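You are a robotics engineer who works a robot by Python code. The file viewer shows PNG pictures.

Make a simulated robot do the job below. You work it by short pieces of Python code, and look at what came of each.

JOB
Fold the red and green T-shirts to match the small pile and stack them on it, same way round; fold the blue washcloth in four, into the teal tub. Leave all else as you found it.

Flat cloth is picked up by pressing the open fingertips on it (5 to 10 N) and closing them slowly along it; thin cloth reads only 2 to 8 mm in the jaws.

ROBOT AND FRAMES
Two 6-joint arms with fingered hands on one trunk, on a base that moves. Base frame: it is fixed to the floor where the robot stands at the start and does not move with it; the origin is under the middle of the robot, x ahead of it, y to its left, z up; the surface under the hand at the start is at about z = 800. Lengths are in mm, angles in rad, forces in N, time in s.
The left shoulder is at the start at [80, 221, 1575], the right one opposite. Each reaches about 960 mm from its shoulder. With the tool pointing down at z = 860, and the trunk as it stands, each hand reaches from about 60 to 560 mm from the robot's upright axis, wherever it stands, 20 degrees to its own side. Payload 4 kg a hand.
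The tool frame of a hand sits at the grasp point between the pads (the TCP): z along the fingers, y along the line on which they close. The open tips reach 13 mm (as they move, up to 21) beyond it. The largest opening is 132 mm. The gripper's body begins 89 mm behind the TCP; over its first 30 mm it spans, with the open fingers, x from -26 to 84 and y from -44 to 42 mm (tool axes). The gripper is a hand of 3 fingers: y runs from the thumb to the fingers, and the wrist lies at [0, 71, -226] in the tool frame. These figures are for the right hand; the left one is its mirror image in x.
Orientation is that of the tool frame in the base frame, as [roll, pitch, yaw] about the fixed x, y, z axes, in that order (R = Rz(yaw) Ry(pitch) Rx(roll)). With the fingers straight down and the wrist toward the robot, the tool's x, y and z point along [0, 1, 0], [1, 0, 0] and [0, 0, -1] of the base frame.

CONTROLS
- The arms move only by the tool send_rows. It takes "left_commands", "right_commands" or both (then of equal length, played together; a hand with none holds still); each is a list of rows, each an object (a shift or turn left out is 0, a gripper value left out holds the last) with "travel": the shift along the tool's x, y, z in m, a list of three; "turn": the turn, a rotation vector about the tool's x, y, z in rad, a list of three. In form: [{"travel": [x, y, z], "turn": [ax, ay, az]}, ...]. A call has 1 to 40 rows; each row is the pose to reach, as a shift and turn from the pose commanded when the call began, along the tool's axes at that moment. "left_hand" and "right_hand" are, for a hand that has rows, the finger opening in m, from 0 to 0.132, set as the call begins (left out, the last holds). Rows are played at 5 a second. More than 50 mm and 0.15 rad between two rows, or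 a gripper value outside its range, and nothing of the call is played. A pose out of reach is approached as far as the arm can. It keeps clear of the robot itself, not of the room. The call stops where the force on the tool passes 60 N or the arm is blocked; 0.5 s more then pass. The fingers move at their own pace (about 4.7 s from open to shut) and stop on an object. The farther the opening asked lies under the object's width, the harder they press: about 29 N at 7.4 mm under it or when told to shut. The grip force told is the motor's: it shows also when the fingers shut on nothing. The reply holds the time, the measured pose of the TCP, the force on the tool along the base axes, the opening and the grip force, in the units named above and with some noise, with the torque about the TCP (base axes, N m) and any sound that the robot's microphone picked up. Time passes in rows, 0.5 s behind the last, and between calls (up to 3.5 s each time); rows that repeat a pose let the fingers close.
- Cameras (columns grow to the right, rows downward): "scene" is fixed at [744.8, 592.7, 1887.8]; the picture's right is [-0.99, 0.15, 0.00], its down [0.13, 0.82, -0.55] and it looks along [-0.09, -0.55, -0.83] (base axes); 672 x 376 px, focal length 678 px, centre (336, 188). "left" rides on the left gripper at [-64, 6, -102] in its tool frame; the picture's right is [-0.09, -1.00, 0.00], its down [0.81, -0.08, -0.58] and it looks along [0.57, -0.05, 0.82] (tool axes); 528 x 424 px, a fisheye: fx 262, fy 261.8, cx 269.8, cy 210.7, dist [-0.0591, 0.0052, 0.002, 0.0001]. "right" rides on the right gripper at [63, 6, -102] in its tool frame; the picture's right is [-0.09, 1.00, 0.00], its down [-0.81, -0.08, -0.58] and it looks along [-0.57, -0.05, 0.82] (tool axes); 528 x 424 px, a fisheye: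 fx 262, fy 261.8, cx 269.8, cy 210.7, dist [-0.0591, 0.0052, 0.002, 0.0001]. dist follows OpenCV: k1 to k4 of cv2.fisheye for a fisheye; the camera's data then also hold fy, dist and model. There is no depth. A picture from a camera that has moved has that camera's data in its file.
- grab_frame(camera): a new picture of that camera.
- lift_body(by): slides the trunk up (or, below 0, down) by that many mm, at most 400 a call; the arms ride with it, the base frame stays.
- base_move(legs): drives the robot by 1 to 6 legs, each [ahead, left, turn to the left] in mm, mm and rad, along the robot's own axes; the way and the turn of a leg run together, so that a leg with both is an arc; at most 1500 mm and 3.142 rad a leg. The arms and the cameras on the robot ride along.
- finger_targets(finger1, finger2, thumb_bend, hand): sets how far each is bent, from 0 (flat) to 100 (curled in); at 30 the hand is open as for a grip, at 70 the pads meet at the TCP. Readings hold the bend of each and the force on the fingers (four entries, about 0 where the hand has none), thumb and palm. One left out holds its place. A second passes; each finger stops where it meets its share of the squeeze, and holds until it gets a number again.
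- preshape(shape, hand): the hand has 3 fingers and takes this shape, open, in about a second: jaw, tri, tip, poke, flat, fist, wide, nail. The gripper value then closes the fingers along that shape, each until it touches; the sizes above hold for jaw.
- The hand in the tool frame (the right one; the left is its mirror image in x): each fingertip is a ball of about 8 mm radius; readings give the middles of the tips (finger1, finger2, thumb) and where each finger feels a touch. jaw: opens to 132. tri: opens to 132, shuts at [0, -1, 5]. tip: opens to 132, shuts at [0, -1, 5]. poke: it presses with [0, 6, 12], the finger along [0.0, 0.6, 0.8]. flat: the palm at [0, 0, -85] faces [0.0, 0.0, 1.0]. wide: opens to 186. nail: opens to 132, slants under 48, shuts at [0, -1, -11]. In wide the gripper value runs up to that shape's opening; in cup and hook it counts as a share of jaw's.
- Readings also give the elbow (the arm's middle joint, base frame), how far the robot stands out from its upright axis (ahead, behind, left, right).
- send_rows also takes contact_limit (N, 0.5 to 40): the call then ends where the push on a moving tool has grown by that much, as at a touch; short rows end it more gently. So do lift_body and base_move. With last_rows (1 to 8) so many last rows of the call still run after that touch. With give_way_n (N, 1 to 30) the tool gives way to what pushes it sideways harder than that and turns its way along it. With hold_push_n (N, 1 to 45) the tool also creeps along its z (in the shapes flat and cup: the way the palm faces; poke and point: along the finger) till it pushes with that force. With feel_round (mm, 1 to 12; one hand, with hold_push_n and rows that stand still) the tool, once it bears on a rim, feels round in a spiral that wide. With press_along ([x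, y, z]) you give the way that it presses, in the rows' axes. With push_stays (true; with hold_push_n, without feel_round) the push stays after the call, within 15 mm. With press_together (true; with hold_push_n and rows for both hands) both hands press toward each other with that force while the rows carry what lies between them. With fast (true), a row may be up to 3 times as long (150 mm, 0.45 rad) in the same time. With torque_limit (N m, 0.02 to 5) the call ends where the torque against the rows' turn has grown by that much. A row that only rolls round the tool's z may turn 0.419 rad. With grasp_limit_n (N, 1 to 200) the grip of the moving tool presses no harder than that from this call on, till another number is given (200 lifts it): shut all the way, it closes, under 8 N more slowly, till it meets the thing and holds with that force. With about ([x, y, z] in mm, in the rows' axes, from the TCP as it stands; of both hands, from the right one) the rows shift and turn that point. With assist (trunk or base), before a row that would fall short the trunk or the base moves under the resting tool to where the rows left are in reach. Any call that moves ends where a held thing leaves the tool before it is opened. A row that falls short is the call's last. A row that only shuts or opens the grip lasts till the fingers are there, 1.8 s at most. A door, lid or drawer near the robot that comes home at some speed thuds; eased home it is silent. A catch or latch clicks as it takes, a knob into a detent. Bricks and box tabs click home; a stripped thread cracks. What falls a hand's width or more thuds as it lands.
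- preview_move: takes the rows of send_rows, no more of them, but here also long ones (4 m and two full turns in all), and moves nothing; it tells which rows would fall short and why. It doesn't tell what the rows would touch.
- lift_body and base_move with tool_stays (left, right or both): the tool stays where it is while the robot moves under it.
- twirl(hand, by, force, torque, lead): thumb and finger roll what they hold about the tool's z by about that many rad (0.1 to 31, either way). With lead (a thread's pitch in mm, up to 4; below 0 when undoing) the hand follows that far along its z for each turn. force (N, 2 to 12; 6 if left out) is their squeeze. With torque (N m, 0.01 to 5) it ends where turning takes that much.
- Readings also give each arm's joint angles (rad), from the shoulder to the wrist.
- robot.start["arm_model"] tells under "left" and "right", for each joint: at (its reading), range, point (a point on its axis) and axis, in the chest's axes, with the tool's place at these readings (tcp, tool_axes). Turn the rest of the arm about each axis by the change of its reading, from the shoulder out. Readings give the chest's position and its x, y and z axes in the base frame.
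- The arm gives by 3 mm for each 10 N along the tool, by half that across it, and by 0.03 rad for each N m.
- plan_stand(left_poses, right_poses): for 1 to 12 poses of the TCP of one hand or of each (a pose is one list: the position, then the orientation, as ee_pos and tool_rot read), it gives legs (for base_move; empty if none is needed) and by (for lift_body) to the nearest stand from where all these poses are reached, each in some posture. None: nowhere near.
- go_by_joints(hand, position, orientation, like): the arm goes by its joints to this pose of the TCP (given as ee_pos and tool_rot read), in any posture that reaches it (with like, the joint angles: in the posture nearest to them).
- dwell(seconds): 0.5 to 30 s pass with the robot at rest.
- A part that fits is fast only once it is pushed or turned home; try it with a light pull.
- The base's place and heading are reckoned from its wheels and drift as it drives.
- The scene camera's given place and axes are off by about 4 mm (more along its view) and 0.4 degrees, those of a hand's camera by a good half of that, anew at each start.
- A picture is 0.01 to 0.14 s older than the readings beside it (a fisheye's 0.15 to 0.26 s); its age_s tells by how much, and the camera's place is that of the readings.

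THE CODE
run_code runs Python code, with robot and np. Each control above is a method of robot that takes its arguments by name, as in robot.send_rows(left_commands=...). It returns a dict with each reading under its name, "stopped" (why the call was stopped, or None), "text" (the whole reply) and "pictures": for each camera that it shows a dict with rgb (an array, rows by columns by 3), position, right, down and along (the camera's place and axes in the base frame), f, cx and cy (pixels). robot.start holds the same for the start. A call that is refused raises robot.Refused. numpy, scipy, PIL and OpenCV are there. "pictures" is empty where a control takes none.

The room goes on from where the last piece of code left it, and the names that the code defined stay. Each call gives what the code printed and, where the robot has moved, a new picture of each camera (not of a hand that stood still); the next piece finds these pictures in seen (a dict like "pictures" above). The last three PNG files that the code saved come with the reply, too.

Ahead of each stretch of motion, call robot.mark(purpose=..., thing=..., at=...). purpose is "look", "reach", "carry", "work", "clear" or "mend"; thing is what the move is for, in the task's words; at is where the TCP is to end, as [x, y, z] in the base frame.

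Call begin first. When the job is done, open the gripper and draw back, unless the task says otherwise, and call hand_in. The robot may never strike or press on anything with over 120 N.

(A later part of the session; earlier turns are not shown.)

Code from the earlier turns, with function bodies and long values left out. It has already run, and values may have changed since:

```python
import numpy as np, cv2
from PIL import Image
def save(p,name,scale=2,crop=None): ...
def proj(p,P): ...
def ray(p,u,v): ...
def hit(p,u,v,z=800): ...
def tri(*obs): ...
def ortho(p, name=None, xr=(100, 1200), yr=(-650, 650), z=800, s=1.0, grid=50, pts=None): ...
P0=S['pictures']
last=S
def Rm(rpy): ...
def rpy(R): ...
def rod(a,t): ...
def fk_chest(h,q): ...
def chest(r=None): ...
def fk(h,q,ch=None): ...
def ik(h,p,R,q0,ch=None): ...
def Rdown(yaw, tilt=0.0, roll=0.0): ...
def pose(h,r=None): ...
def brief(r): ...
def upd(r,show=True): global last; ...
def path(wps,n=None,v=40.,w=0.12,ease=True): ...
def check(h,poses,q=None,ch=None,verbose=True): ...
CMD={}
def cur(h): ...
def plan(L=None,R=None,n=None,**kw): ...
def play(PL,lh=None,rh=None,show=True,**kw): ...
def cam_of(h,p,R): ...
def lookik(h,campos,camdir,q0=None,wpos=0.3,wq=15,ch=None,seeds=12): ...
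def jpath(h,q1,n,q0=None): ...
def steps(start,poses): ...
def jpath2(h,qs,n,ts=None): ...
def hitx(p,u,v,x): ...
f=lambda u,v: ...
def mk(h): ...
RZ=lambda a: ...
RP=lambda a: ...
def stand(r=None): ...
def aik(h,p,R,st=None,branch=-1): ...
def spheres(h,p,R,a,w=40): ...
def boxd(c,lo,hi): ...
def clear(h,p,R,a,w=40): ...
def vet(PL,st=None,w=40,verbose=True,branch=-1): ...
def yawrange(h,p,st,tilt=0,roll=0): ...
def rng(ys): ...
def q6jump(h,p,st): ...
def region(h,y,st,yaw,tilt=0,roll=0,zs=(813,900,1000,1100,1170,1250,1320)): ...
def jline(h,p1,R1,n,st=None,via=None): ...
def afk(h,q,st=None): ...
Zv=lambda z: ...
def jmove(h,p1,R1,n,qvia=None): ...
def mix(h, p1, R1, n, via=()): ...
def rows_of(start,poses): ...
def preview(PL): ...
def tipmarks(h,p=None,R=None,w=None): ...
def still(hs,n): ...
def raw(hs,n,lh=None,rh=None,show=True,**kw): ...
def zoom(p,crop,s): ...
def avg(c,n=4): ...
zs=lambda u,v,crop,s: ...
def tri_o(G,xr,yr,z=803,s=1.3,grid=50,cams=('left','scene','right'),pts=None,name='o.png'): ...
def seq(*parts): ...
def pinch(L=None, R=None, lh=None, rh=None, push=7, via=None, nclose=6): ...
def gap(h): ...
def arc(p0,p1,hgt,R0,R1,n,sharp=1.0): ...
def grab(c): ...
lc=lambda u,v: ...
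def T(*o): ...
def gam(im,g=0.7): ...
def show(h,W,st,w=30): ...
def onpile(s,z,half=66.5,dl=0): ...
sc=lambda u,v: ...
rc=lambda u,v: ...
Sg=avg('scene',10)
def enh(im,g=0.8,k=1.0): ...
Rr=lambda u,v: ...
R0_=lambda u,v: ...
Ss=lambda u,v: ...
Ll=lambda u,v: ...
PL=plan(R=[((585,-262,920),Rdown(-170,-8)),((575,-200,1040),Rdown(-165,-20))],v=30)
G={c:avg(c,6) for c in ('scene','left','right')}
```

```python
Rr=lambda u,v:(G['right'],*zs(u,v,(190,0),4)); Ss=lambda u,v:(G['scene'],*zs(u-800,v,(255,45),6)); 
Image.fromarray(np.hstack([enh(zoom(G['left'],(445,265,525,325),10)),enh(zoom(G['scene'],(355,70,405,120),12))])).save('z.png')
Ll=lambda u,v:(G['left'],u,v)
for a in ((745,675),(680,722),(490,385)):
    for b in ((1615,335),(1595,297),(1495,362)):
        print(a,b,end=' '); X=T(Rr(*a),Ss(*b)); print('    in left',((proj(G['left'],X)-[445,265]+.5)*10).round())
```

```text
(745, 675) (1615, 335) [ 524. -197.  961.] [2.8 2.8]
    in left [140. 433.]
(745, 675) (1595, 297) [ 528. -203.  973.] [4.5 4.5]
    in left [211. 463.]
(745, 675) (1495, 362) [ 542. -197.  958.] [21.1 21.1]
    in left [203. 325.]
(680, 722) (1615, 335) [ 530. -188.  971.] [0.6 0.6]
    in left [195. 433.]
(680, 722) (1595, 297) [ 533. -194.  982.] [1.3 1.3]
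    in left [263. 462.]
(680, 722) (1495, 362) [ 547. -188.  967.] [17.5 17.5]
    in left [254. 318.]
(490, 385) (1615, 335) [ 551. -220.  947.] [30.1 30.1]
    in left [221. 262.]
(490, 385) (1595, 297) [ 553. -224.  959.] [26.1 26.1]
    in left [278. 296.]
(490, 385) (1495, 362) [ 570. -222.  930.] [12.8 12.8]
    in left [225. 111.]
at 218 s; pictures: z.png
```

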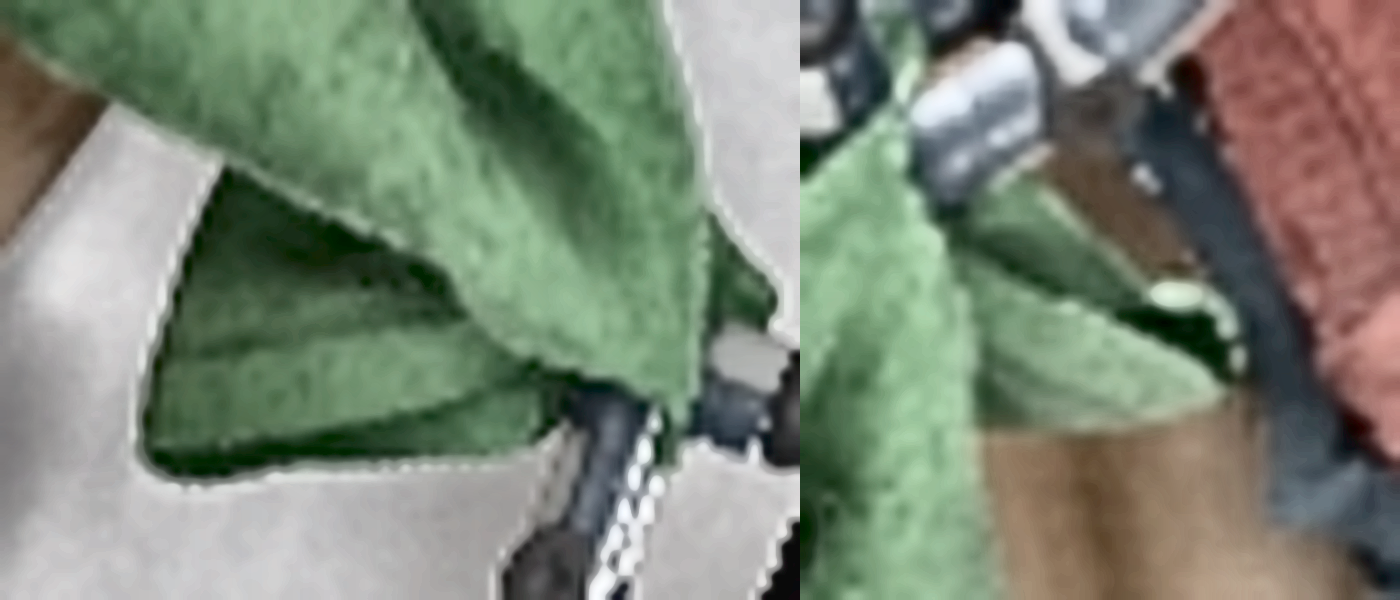

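```python
Rg=Rdown(62,0,-68); tg=np.array([538,-199,966.]); print(Rg.round(2))
robot.mark(purpose='reach',thing='green T-shirt, second hem corner',at=tg.tolist())
PL=plan(L=[((470,-40,985),Rdown(80,-4,-52)),(tg-Rg[:,2]*65,Rg)],v=35)
show('left',[(tg,Rg)],stand(),60)
if vet(PL,w=64) and preview(PL):
    r=play(PL,lh=64)
    G={c:avg(c,4) for c in ('scene','left','right')}
    Image.fromarray(np.hstack([enh(zoom(G['left'],(150,60,400,300),3.5)),enh(zoom(G['right'],(220,60,460,300),3.5))])).save('z.png')
```

```text
[[-0.33  0.47  0.82]
 [ 0.18  0.88 -0.44]
 [-0.93  0.   -0.37]]
  l [ 538. -199.  966.] mg 0.99 j3 D 636 q [-0.86  0.28  1.19  1.03 -0.4   0.73] el [ 169.  219. 1121.] W [ 387.  -38. 1051.] {}
left n 15 margin 0.57 (row 3 joint 3) Dmax 579 jump 0.18 {'towel': 191, 'wallR': 309, 'wallF': 510, 'counter': 148, 'table': 165} qend [-0.92  0.11  1.49  0.73 -0.44  1.05]
 arm-arm 64 at row 14
preview: ['every row is in reach']
t=221.3 stopped=None
 l p=[485.4, -170.2, 990.6] rpy=[-3.137, 1.189, 2.657] F=[-1.0, 3.5, -0.7] w=63.8 g=0.0 q=[-0.92, 0.1, 0.0, 1.5, 0.72, -0.43, 1.06]
 r p=[575.2, -200.7, 1037.9] rpy=[-2.799, 0.0, -1.306] F=[1.3, -0.9, 0.5] w=1.2 g=28.4 q=[0.33, 0.06, 0.0, 2.01, 0.55, -1.18, 2.58]
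 base [-0.5, 108.4, -0.006] chest [2.7, 105.4, 1470.3]
 left joints allow a turn about the tool's z of: [1.92, -0.349]
at 221 s; pictures: scene, left, z.png
```

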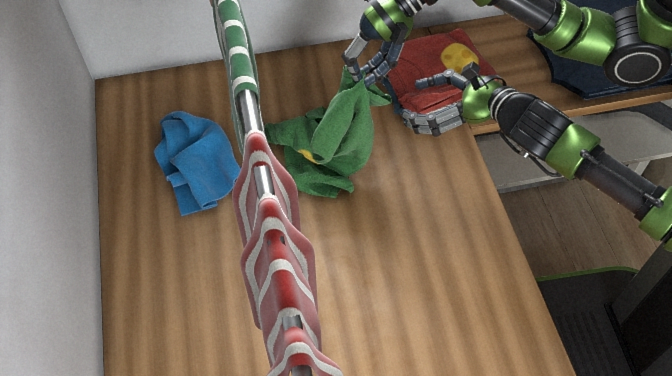

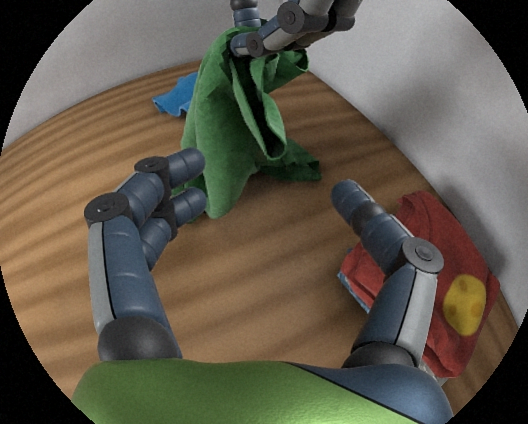

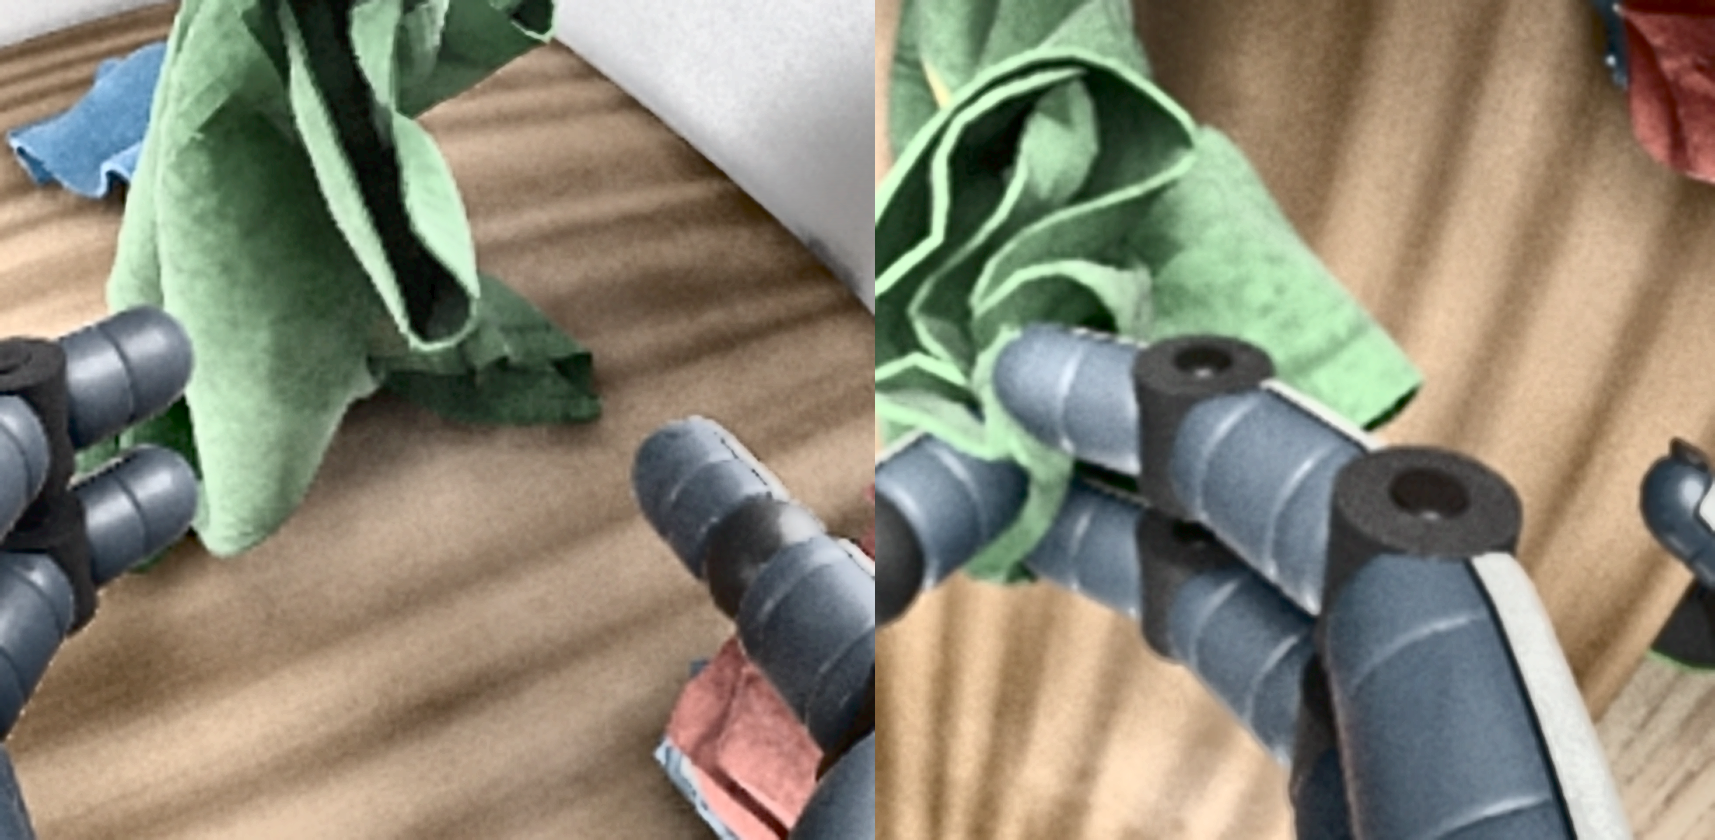

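```python
Ll=lambda u,v:(G['left'],*zs(u,v,(150,60),3.5)); Rr=lambda u,v:(G['right'],*zs(u-875,v,(220,60),3.5))
A=T(Ll(425,348),Rr(1415,395)); B=T(Ll(474,315),Rr(1420,383)); C=T(Ll(390,300),Rr(1372,428))
p,R=pose('left'); print(R.T@(A-p),R.T@(B-p),R.T@(C-p))
```

```text
[ 524. -195.  968.] [2. 2.]
[ 524. -202.  975.] [0.2 0.2]
[ 530. -190.  976.] [1.4 1.4]
[ 4.2029943  -3.97875521 50.75937616] [ -3.52668274 -10.41827819  51.49497538] [-4.93309572  3.77988526 50.46870062]
at 221 s; pictures: none, as the robot has not moved
```

```python
p,R=cur('left'); tg=p+R@np.array([-2,-3,62.])
PL=plan(L=[(tg,R)],n=5); vet(PL,w=40); r=play(PL,lh=40,show=False)
r=play(still(('left',),7),lh=0); print(gap('left'))
G={c:avg(c,3) for c in ('left','right')}
Image.fromarray(np.hstack([enh(zoom(G['left'],(150,20,400,260),3.5)),enh(zoom(G['right'],(220,60,460,300),3.5))])).save('z.png')
```

```text
left n 5 margin 0.96 (row 0 joint 0) Dmax 633 jump 0.08 {'towel': 255, 'wallR': 286, 'wallF': 519, 'counter': 205, 'table': 133} qend [-0.87  0.28  1.21  1.   -0.4   0.76]
 arm-arm 28 at row 4
t=226.6 stopped=None
 l p=[534.8, -200.1, 969.0] rpy=[-3.132, 1.187, 2.662] F=[-1.0, 3.7, -1.0] w=0.0 g=28.9 q=[-0.88, 0.26, 0.0, 1.23, 0.98, -0.39, 0.78]
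 r p=[575.3, -200.9, 1037.8] rpy=[-2.799, 0.0, -1.306] F=[1.3, -0.9, 0.2] w=1.2 g=29.2 q=[0.33, 0.05, 0.0, 2.01, 0.55, -1.18, 2.58]
 base [-0.5, 108.4, -0.006] chest [3.1, 105.0, 1470.3]
 left joints allow a turn about the tool's z of: [1.92, -0.175]
8.75
at 227 s; pictures: scene, left, z.png
```

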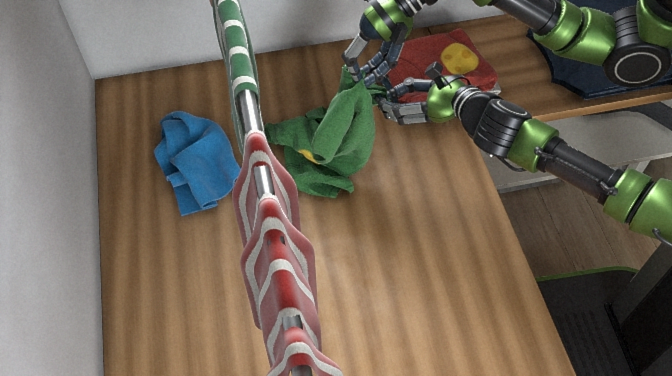

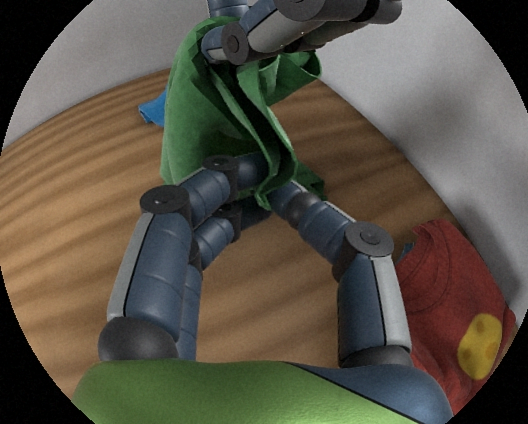

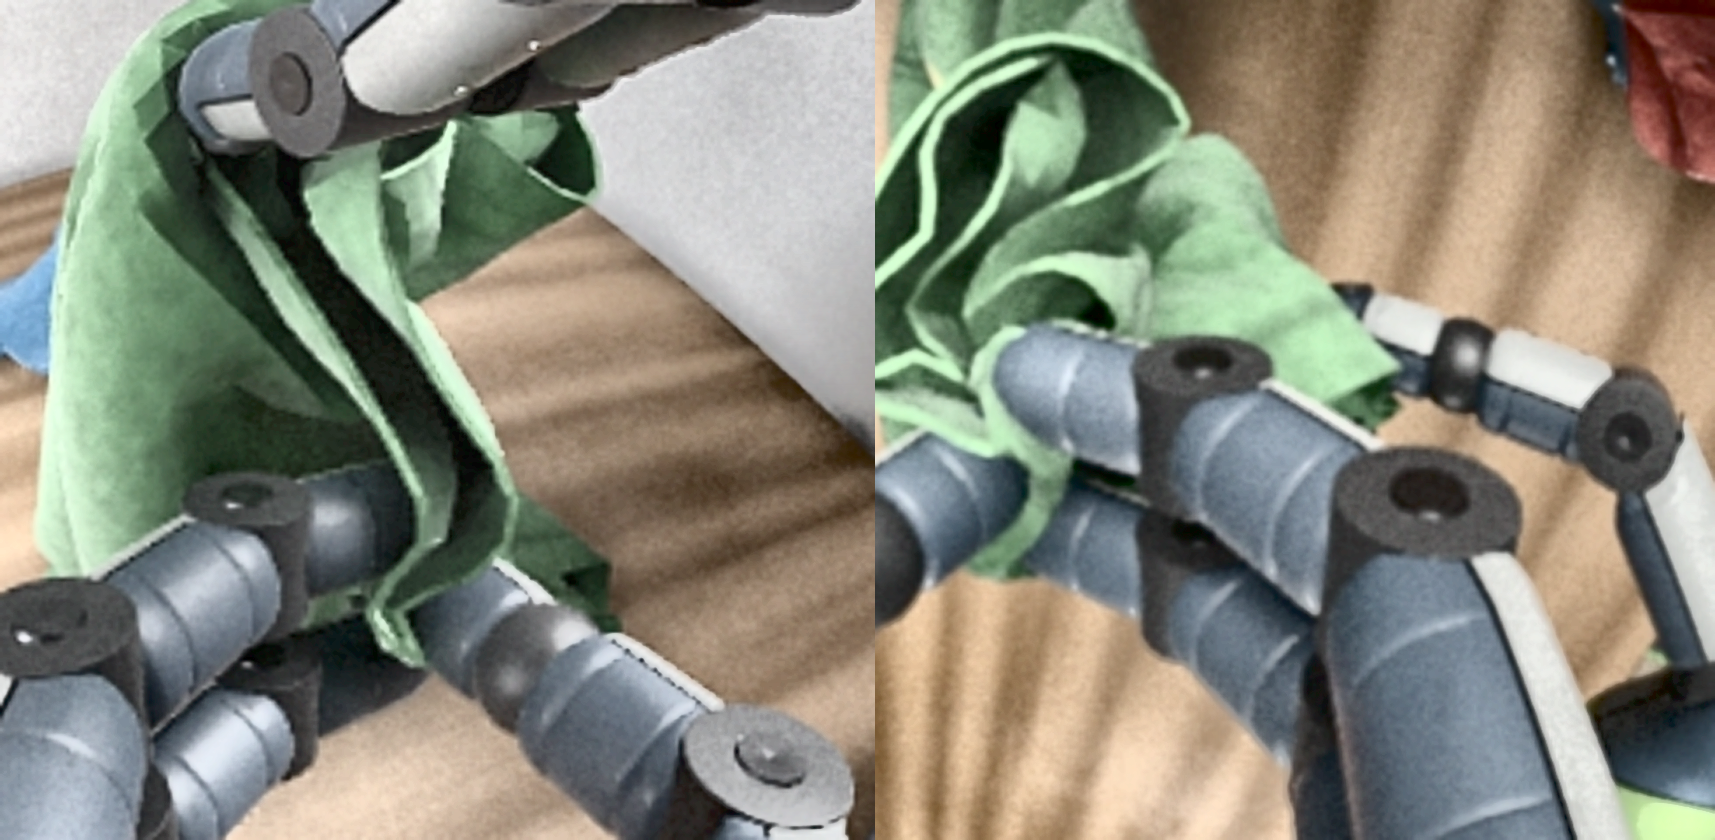

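```python
robot.mark(purpose='work',thing='green T-shirt, spread by its hem',at=[520,235,1150])
PL=plan(L=[((515,-70,1060),Rdown(62,0,-68)),((520,140,1150),Rdown(62,0,-68))],R=[((570,-160,1110),Rdown(-163,-35)),((545,-50,1160),Rdown(-158,-48))],v=30)
if vet(PL,w=0) and preview(PL):
    r=play(PL)
```

```text
left n 16 margin 0.30 (row 15 joint 3) Dmax 621 jump 0.12 {'towel': 188, 'wallR': 313, 'wallF': 525, 'counter': 152, 'table': 143} qend [-0.08 -0.16  2.26  1.09 -1.37  0.9 ]
right n 16 margin 0.20 (row 15 joint 3) Dmax 446 jump 0.04 {'towel': 155, 'wallR': 228, 'wallF': 490, 'counter': 522, 'table': 190} qend [ 0.05 -0.19  2.36  0.66 -0.76  2.61]
 arm-arm 45 at row 0
preview: ['every row is in reach']
t=230.5 stopped=None
 l p=[520.0, 133.6, 1149.6] rpy=[-3.137, 1.187, 2.642] F=[3.4, -27.5, -0.9] w=0.0 g=29.0 q=[-0.1, -0.17, 0.0, 2.27, 1.09, -1.36, 0.9]
 r p=[543.9, -39.9, 1158.5] rpy=[-2.309, 0.019, -1.165] F=[-1.2, 28.9, 0.7] w=0.0 g=28.9 q=[0.04, -0.2, 0.0, 2.37, 0.68, -0.77, 2.62]
 base [-0.5, 108.4, -0.006] chest [2.2, 106.5, 1470.3]
 left joints allow a turn about the tool's z of: [4.363, -1.571] | right joints allow a turn about the tool's z of: [0.175, -1.745]
at 231 s; pictures: scene, right, left
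```

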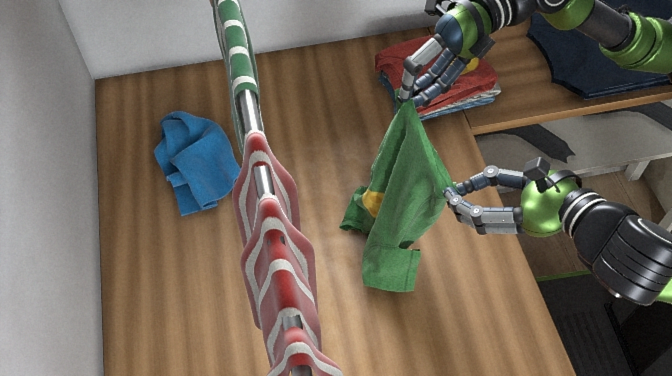

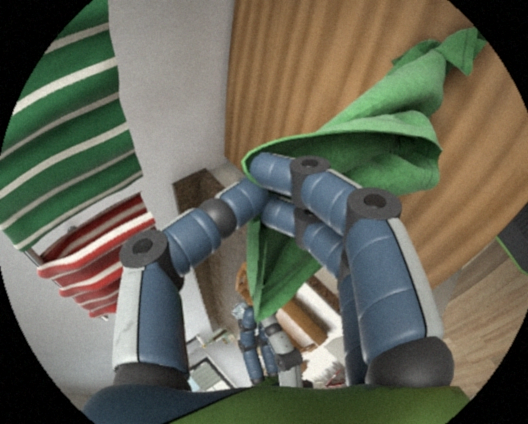

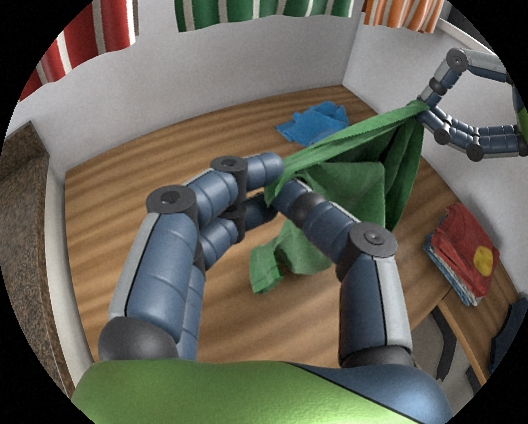

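```python
robot.mark(purpose='mend',thing='green T-shirt, easing the pull',at=[522,110,1150])
CMD.clear()
PL=plan(L=[((521,112,1150),cur('left')[1])],R=[((544,-35,1159),cur('right')[1])],n=3)
r=play(PL)
G={c:avg(c,5) for c in ('scene','left','right')}
Image.fromarray(np.hstack([enh(zoom(G['scene'],(330,80,480,300),4)),enh(zoom(G['left'],(230,80,450,300),4))])).save('z.png')
Image.fromarray(enh(zoom(G['right'],(220,10,500,340),3))).save('z2.png')
```

```text
t=231.9 stopped=None
 l p=[520.7, 116.9, 1150.3] rpy=[-3.137, 1.187, 2.652] F=[1.1, -9.6, -1.4] w=0.0 g=29.0 q=[-0.16, -0.16, 0.0, 2.26, 1.05, -1.31, 0.93]
 r p=[545.4, -41.0, 1159.5] rpy=[-2.309, 0.011, -1.173] F=[0.2, 12.2, 1.0] w=0.0 g=29.3 q=[0.03, -0.19, 0.0, 2.37, 0.65, -0.76, 2.63]
 base [-0.5, 108.4, -0.006] chest [2.2, 106.6, 1470.3]
 left joints allow a turn about the tool's z of: [6.283, -4.189] | right joints allow a turn about the tool's z of: [0.175, -1.745]
at 233 s; pictures: scene, left, z.png, z2.png
```

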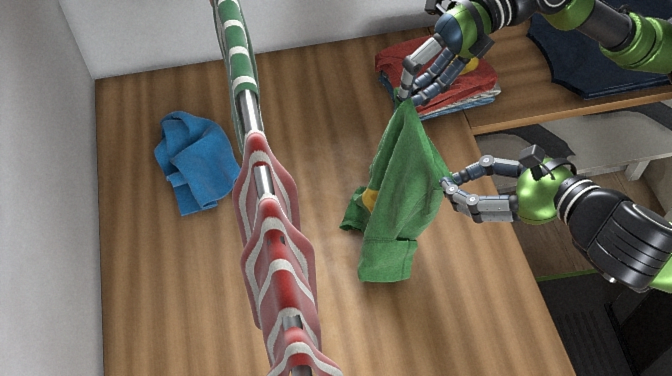

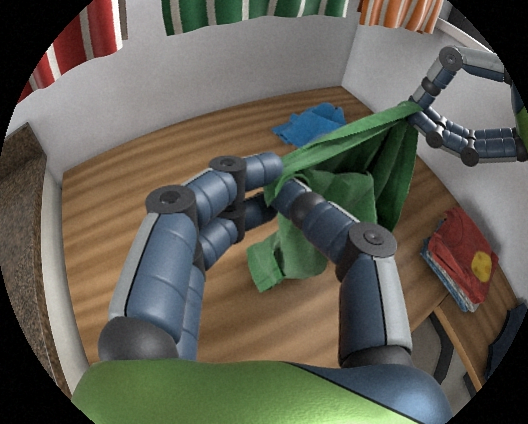

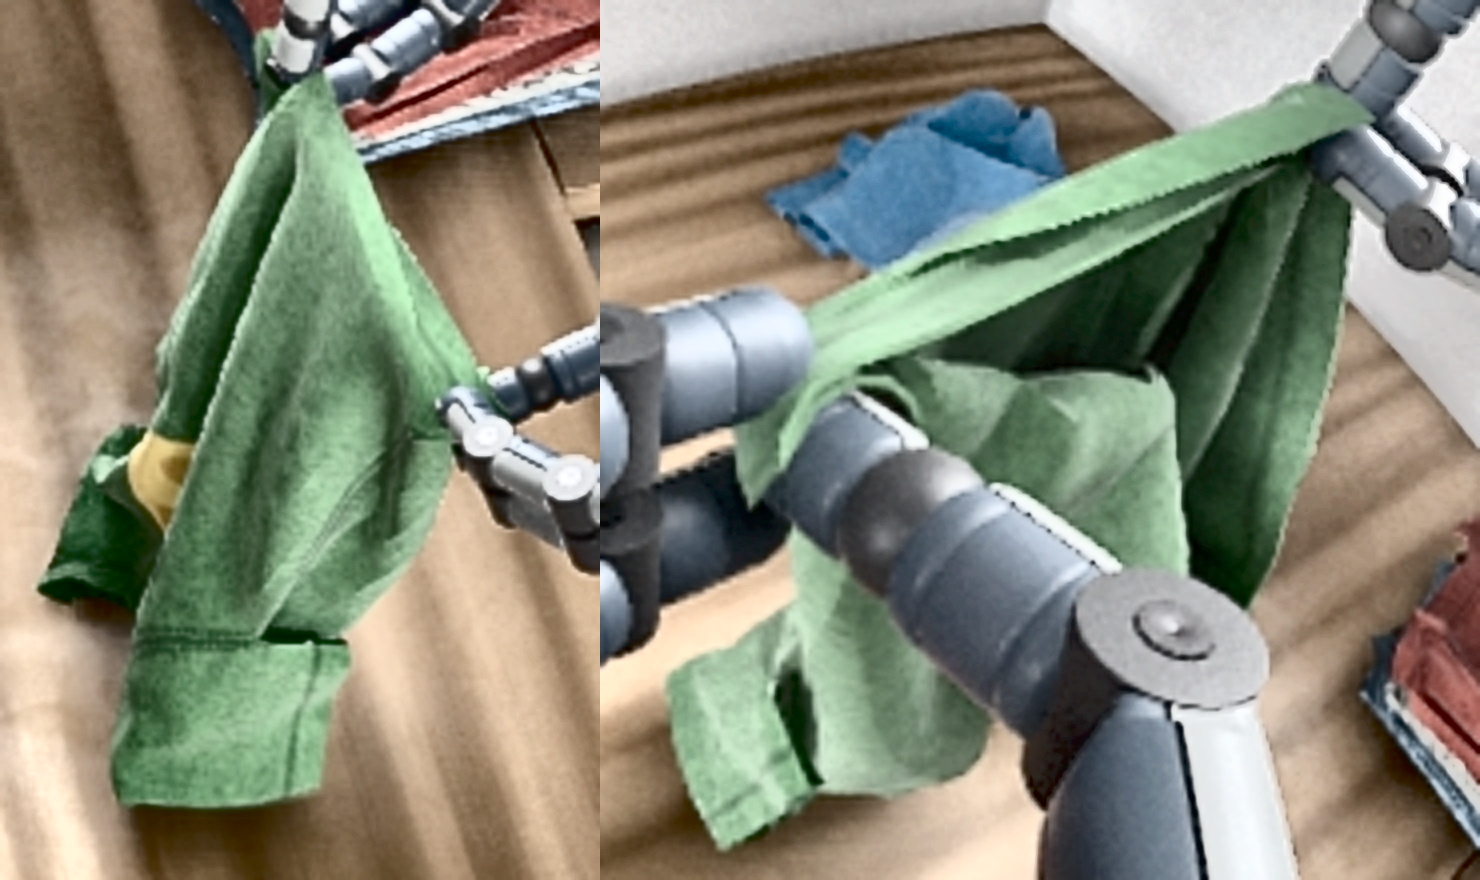

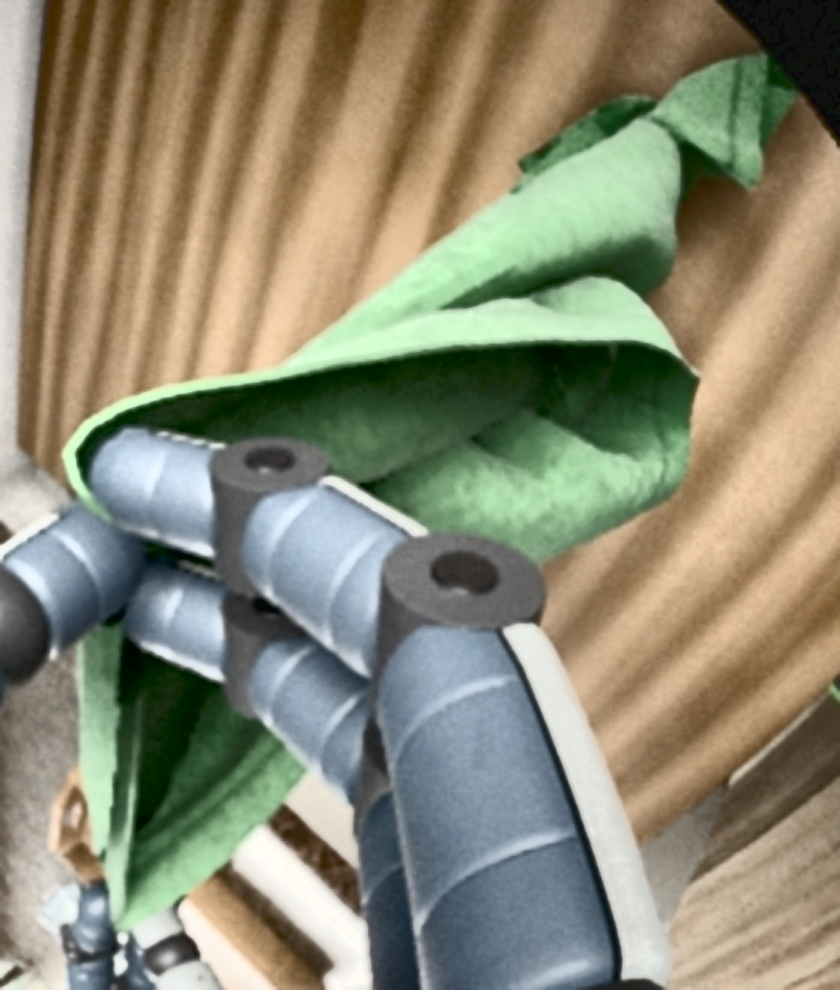

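```python
CMD.clear()
PL=plan(L=[((521,100,1150),cur('left')[1])],R=[((545,-30,1159),cur('right')[1])],n=3)
r=play(PL)
G={c:avg(c,6) for c in ('scene','left','right')}
Image.fromarray(np.hstack([enh(zoom(G['scene'],(330,80,480,300),4)),enh(zoom(G['left'],(230,80,450,300),4))])).save('z.png')
Image.fromarray(enh(zoom(G['right'],(220,10,500,340),3))).save('z2.png')
```

```text
t=233.6 stopped=None
 l p=[521.5, 103.5, 1149.9] rpy=[-3.137, 1.187, 2.657] F=[-0.8, 0.5, -1.2] w=0.0 g=28.9 q=[-0.21, -0.16, 0.0, 2.26, 1.01, -1.27, 0.96]
 r p=[545.4, -33.6, 1159.3] rpy=[-2.307, 0.006, -1.182] F=[1.9, 0.8, 1.5] w=0.0 g=29.1 q=[-0.0, -0.2, 0.0, 2.38, 0.6, -0.74, 2.66]
 base [-0.5, 108.4, -0.006] chest [2.2, 106.5, 1470.3]
 left joints allow a turn about the tool's z of: [6.283, -4.189] | right joints allow a turn about the tool's z of: [0.175, -1.745]
at 234 s; pictures: scene, right, left, z.png, z2.png
```

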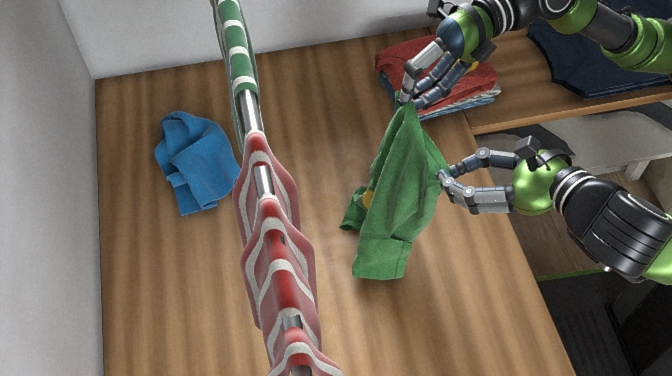

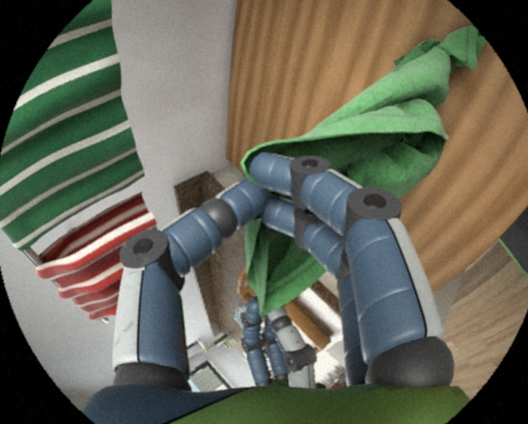

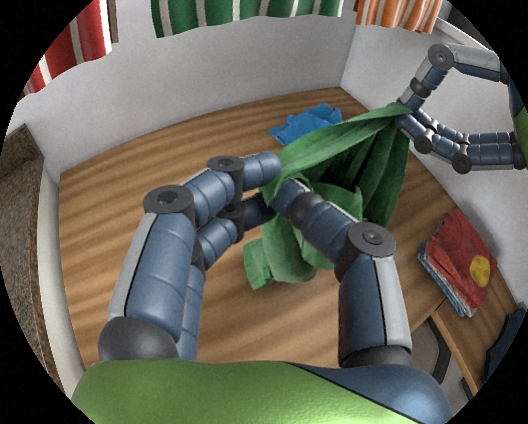

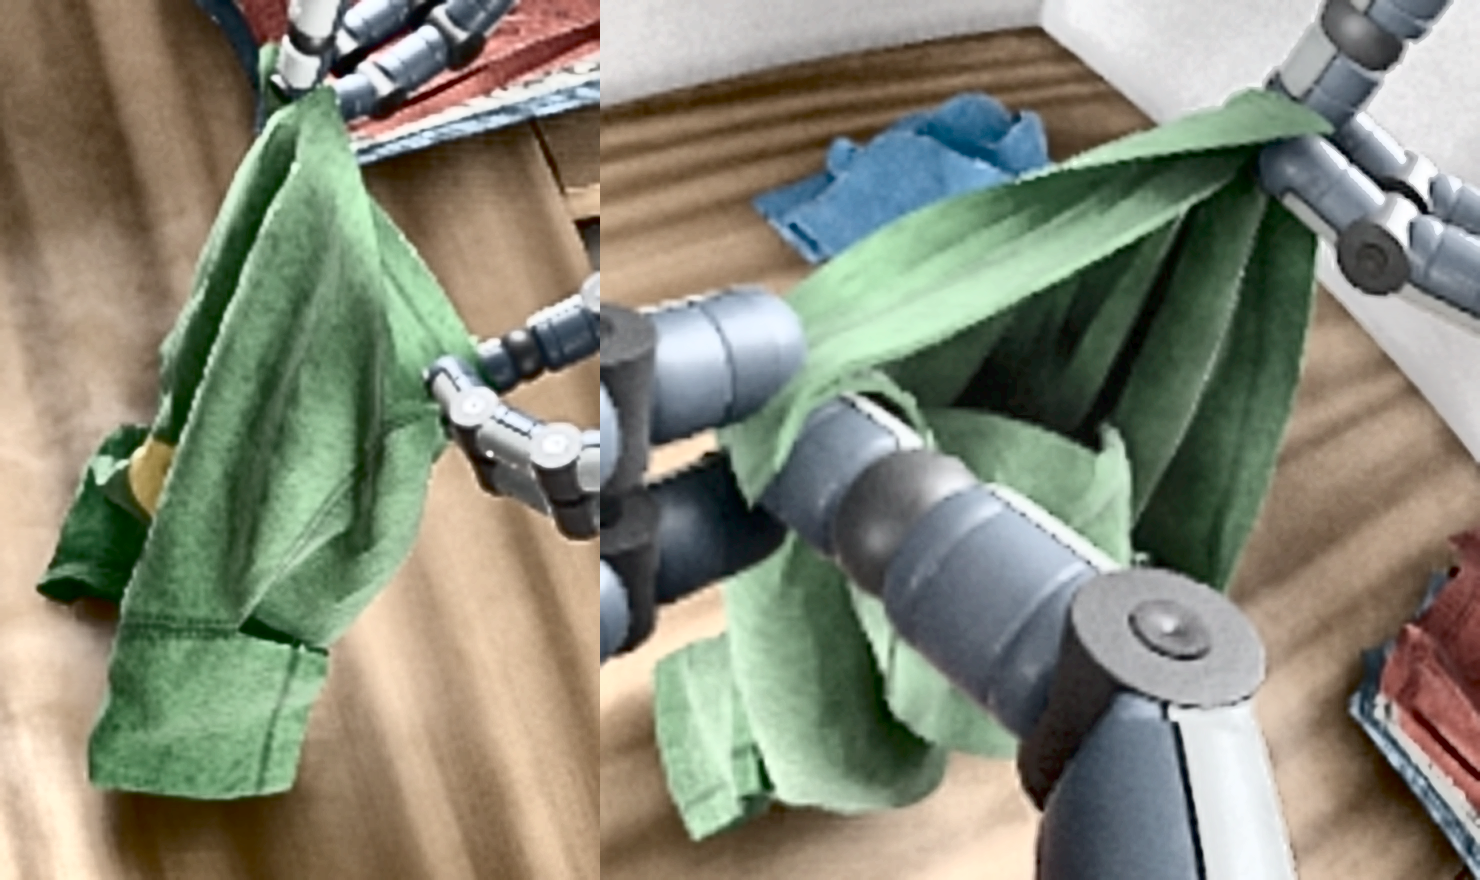

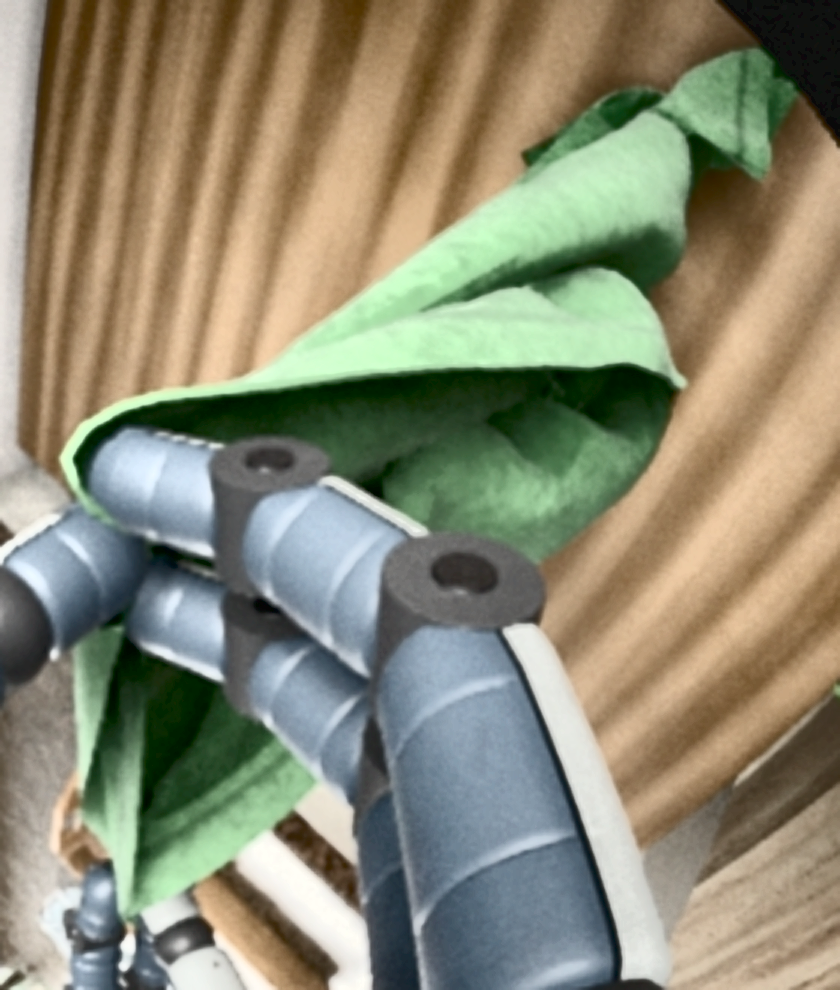

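```python
Ss=lambda u,v:(G['scene'],*zs(u,v,(330,80),4)); Ll=lambda u,v:(G['left'],*zs(u-600,v,(230,80),4)); Rr=lambda u,v:(G['right'],*zs(u,v,(220,10),3))
T(Ss(295,790),Ll(697,838)); T(Ss(330,650),Ll(775,790)); T(Ss(90,780),Ll(655,660))
T(Ss(38,590),Rr(525,152))
for uv in ((765,180),(797,92),(750,48),(665,95),(525,152)): print(uv,hit(G['right'],*zs(*uv,(220,10),3),810).round())
tri_o(G,(480,760),(-160,180),s=1.85,z=806,grid=20)
```

```text
[557.  86. 833.] [5.7 5.7]
[543.  66. 916.] [3.9 3.9]
[641.  67. 829.] [3.7 3.7]
[645. -49. 793.] [2.4 2.4]
(765, 180) [ 521. -117.  810.]
(797, 92) [ 524. -171.  810.]
(750, 48) [ 553. -177.  810.]
(665, 95) [ 583. -126.  810.]
(525, 152) [641. -53. 810.]
at 234 s; pictures: o.png
```

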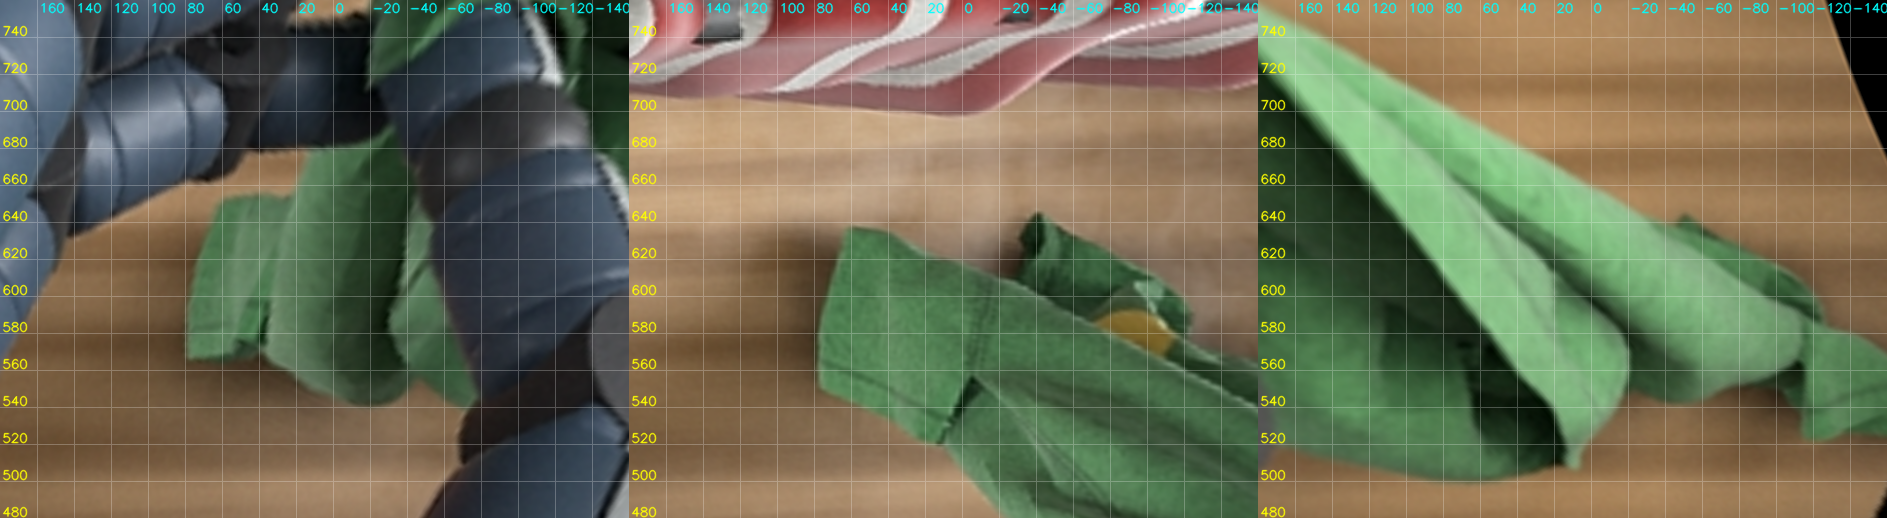

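```python
robot.mark(purpose='mend',thing='green T-shirt, left hold let go',at=[515,40,1065])
Rl=cur('left')[1]
PL=plan(L=[((520,75,1100),Rl),((515,35,1062),Rl)],v=20)
if vet(PL,w=0) and preview(PL):
    r=play(PL,show=False)
    r=play(still(('left',),3),lh=34,show=False)
    robot.mark(purpose='reach',thing='green T-shirt, left sleeve',at=[560,110,900])
    PL=plan(L=[((470,70,1075),Rl),((490,170,1010),Rdown(100,-10,-35)),((550,170,950),Rdown(135,-10,-10))],v=35)
    if vet(PL,w=34) and preview(PL): r=play(PL)
    G={c:avg(c,4) for c in ('scene','left','right')}
    Image.fromarray(np.hstack([enh(zoom(G['scene'],(320,80,470,300),4)),enh(zoom(G['left'],(230,80,528,373),3))[:880]]) if False else enh(zoom(G['scene'],(320,80,470,300),4))).save('z.png')
```

```text
left n 8 margin 0.34 (row 0 joint 3) Dmax 452 jump 0.05 {'towel': 189, 'wallR': 540, 'wallF': 526, 'counter': 151, 'table': 259} qend [-0.42 -0.17  2.    0.99 -0.97  0.82]
 arm-arm 77 at row 7
preview: ['every row is in reach']
left n 18 margin 0.33 (row 5 joint 3) Dmax 496 jump 0.14 {'towel': 166, 'wallR': 535, 'wallF': 475, 'counter': 152, 'table': 207} qend [-0.28  0.02  1.84  0.3  -1.02  2.55]
 arm-arm 75 at row 0
preview: ['every row is in reach']
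t=242.1 stopped=None
 l p=[550.4, 173.7, 950.3] rpy=[-2.965, 0.168, -2.321] F=[-0.6, -0.1, -0.5] w=35.1 g=0.1 q=[-0.28, 0.0, 0.0, 1.86, 0.3, -1.02, 2.55]
 r p=[546.1, -34.5, 1158.6] rpy=[-2.311, 0.005, -1.183] F=[2.8, -1.8, 1.3] w=0.0 g=29.1 q=[-0.0, -0.2, 0.0, 2.37, 0.6, -0.74, 2.66]
 base [-0.5, 108.4, -0.006] chest [2.8, 106.4, 1470.3]
 left joints allow a turn about the tool's z of: [1.571, -0.175]
at 242 s; pictures: scene, left, z.png
```

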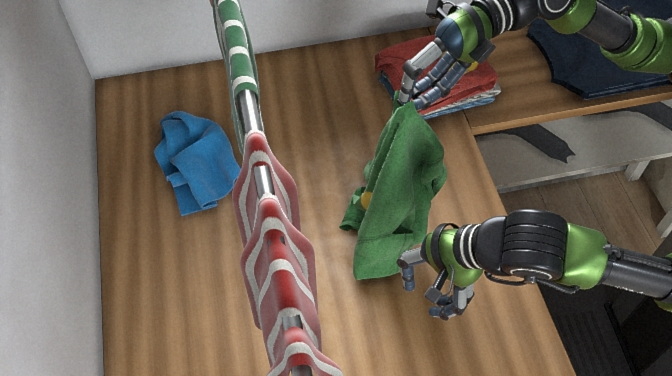

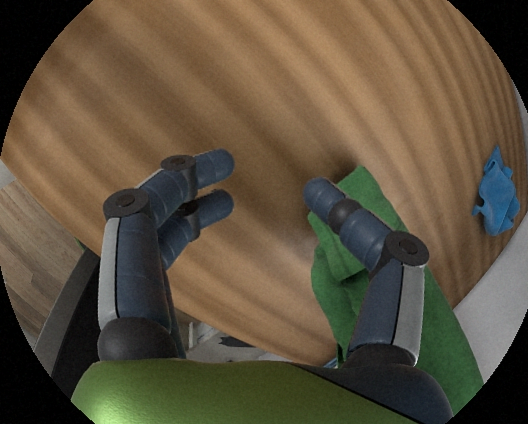

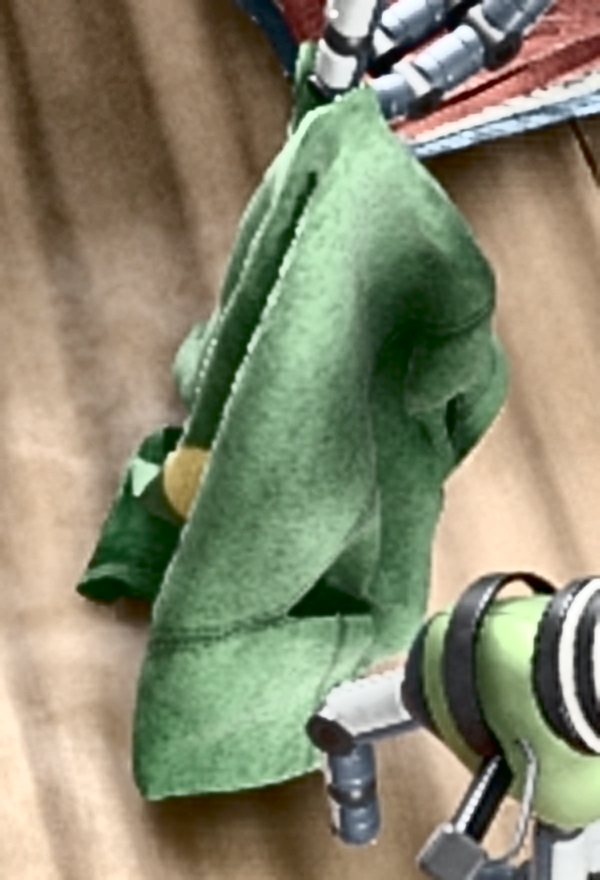

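```python
brief(last)
robot.mark(purpose='reach',thing='green T-shirt, left sleeve',at=[600,75,900])
PL=plan(R=[((545,-85,1115),Rdown(-160,-45)),((545,-150,1015),Rdown(-163,-35))],L=[((575,110,915),Rdown(140,-6,-4))],v=25)
if vet(PL,w=34) and preview(PL): r=play(PL)
G={c:avg(c,4) for c in ('scene','left','right')}
tri_o(G,(460,740),(-220,140),s=1.75,z=808,grid=20)
```

```text
t=242.1 stopped=None
 l p=[550.4, 173.7, 950.3] rpy=[-2.965, 0.168, -2.321] F=[-0.6, -0.1, -0.5] w=35.1 g=0.1 q=[-0.28, 0.0, 0.0, 1.86, 0.3, -1.02, 2.55]
 r p=[546.1, -34.5, 1158.6] rpy=[-2.311, 0.005, -1.183] F=[2.8, -1.8, 1.3] w=0.0 g=29.1 q=[-0.0, -0.2, 0.0, 2.37, 0.6, -0.74, 2.66]
 base [-0.5, 108.4, -0.006] chest [2.8, 106.4, 1470.3]
 left joints allow a turn about the tool's z of: [1.571, -0.175]
left n 10 margin 0.24 (row 9 joint 6) Dmax 561 jump 0.03 {'towel': 164, 'wallR': 587, 'wallF': 443, 'counter': 164, 'table': 174} qend [-0.38  0.18  1.57  0.21 -0.97  2.76]
right n 10 margin 0.21 (row 0 joint 3) Dmax 435 jump 0.06 {'towel': 163, 'wallR': 264, 'wallF': 503, 'counter': 514, 'table': 196} qend [ 0.29 -0.19  2.06  0.84 -0.81  2.31]
 arm-arm 166 at row 0
preview: ['every row is in reach']
t=244.6 stopped=None
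 l p=[575.9, 112.7, 915.2] rpy=[-3.035, 0.074, -2.256] F=[0.2, 0.5, 0.3] w=35.1 g=0.0 q=[-0.38, 0.16, 0.0, 1.59, 0.2, -0.97, 2.77]
 r p=[544.8, -155.9, 1015.3] rpy=[-2.531, -0.004, -1.284] F=[2.0, -1.2, 1.1] w=0.0 g=28.7 q=[0.31, -0.2, 0.0, 2.08, 0.85, -0.82, 2.3]
 base [-0.5, 108.4, -0.006] chest [2.9, 106.0, 1470.3]
 left joints allow a turn about the tool's z of: [1.92, -0.175] | right joints allow a turn about the tool's z of: [0.349, -1.745]
at 245 s; pictures: scene, right, left, o.png
```

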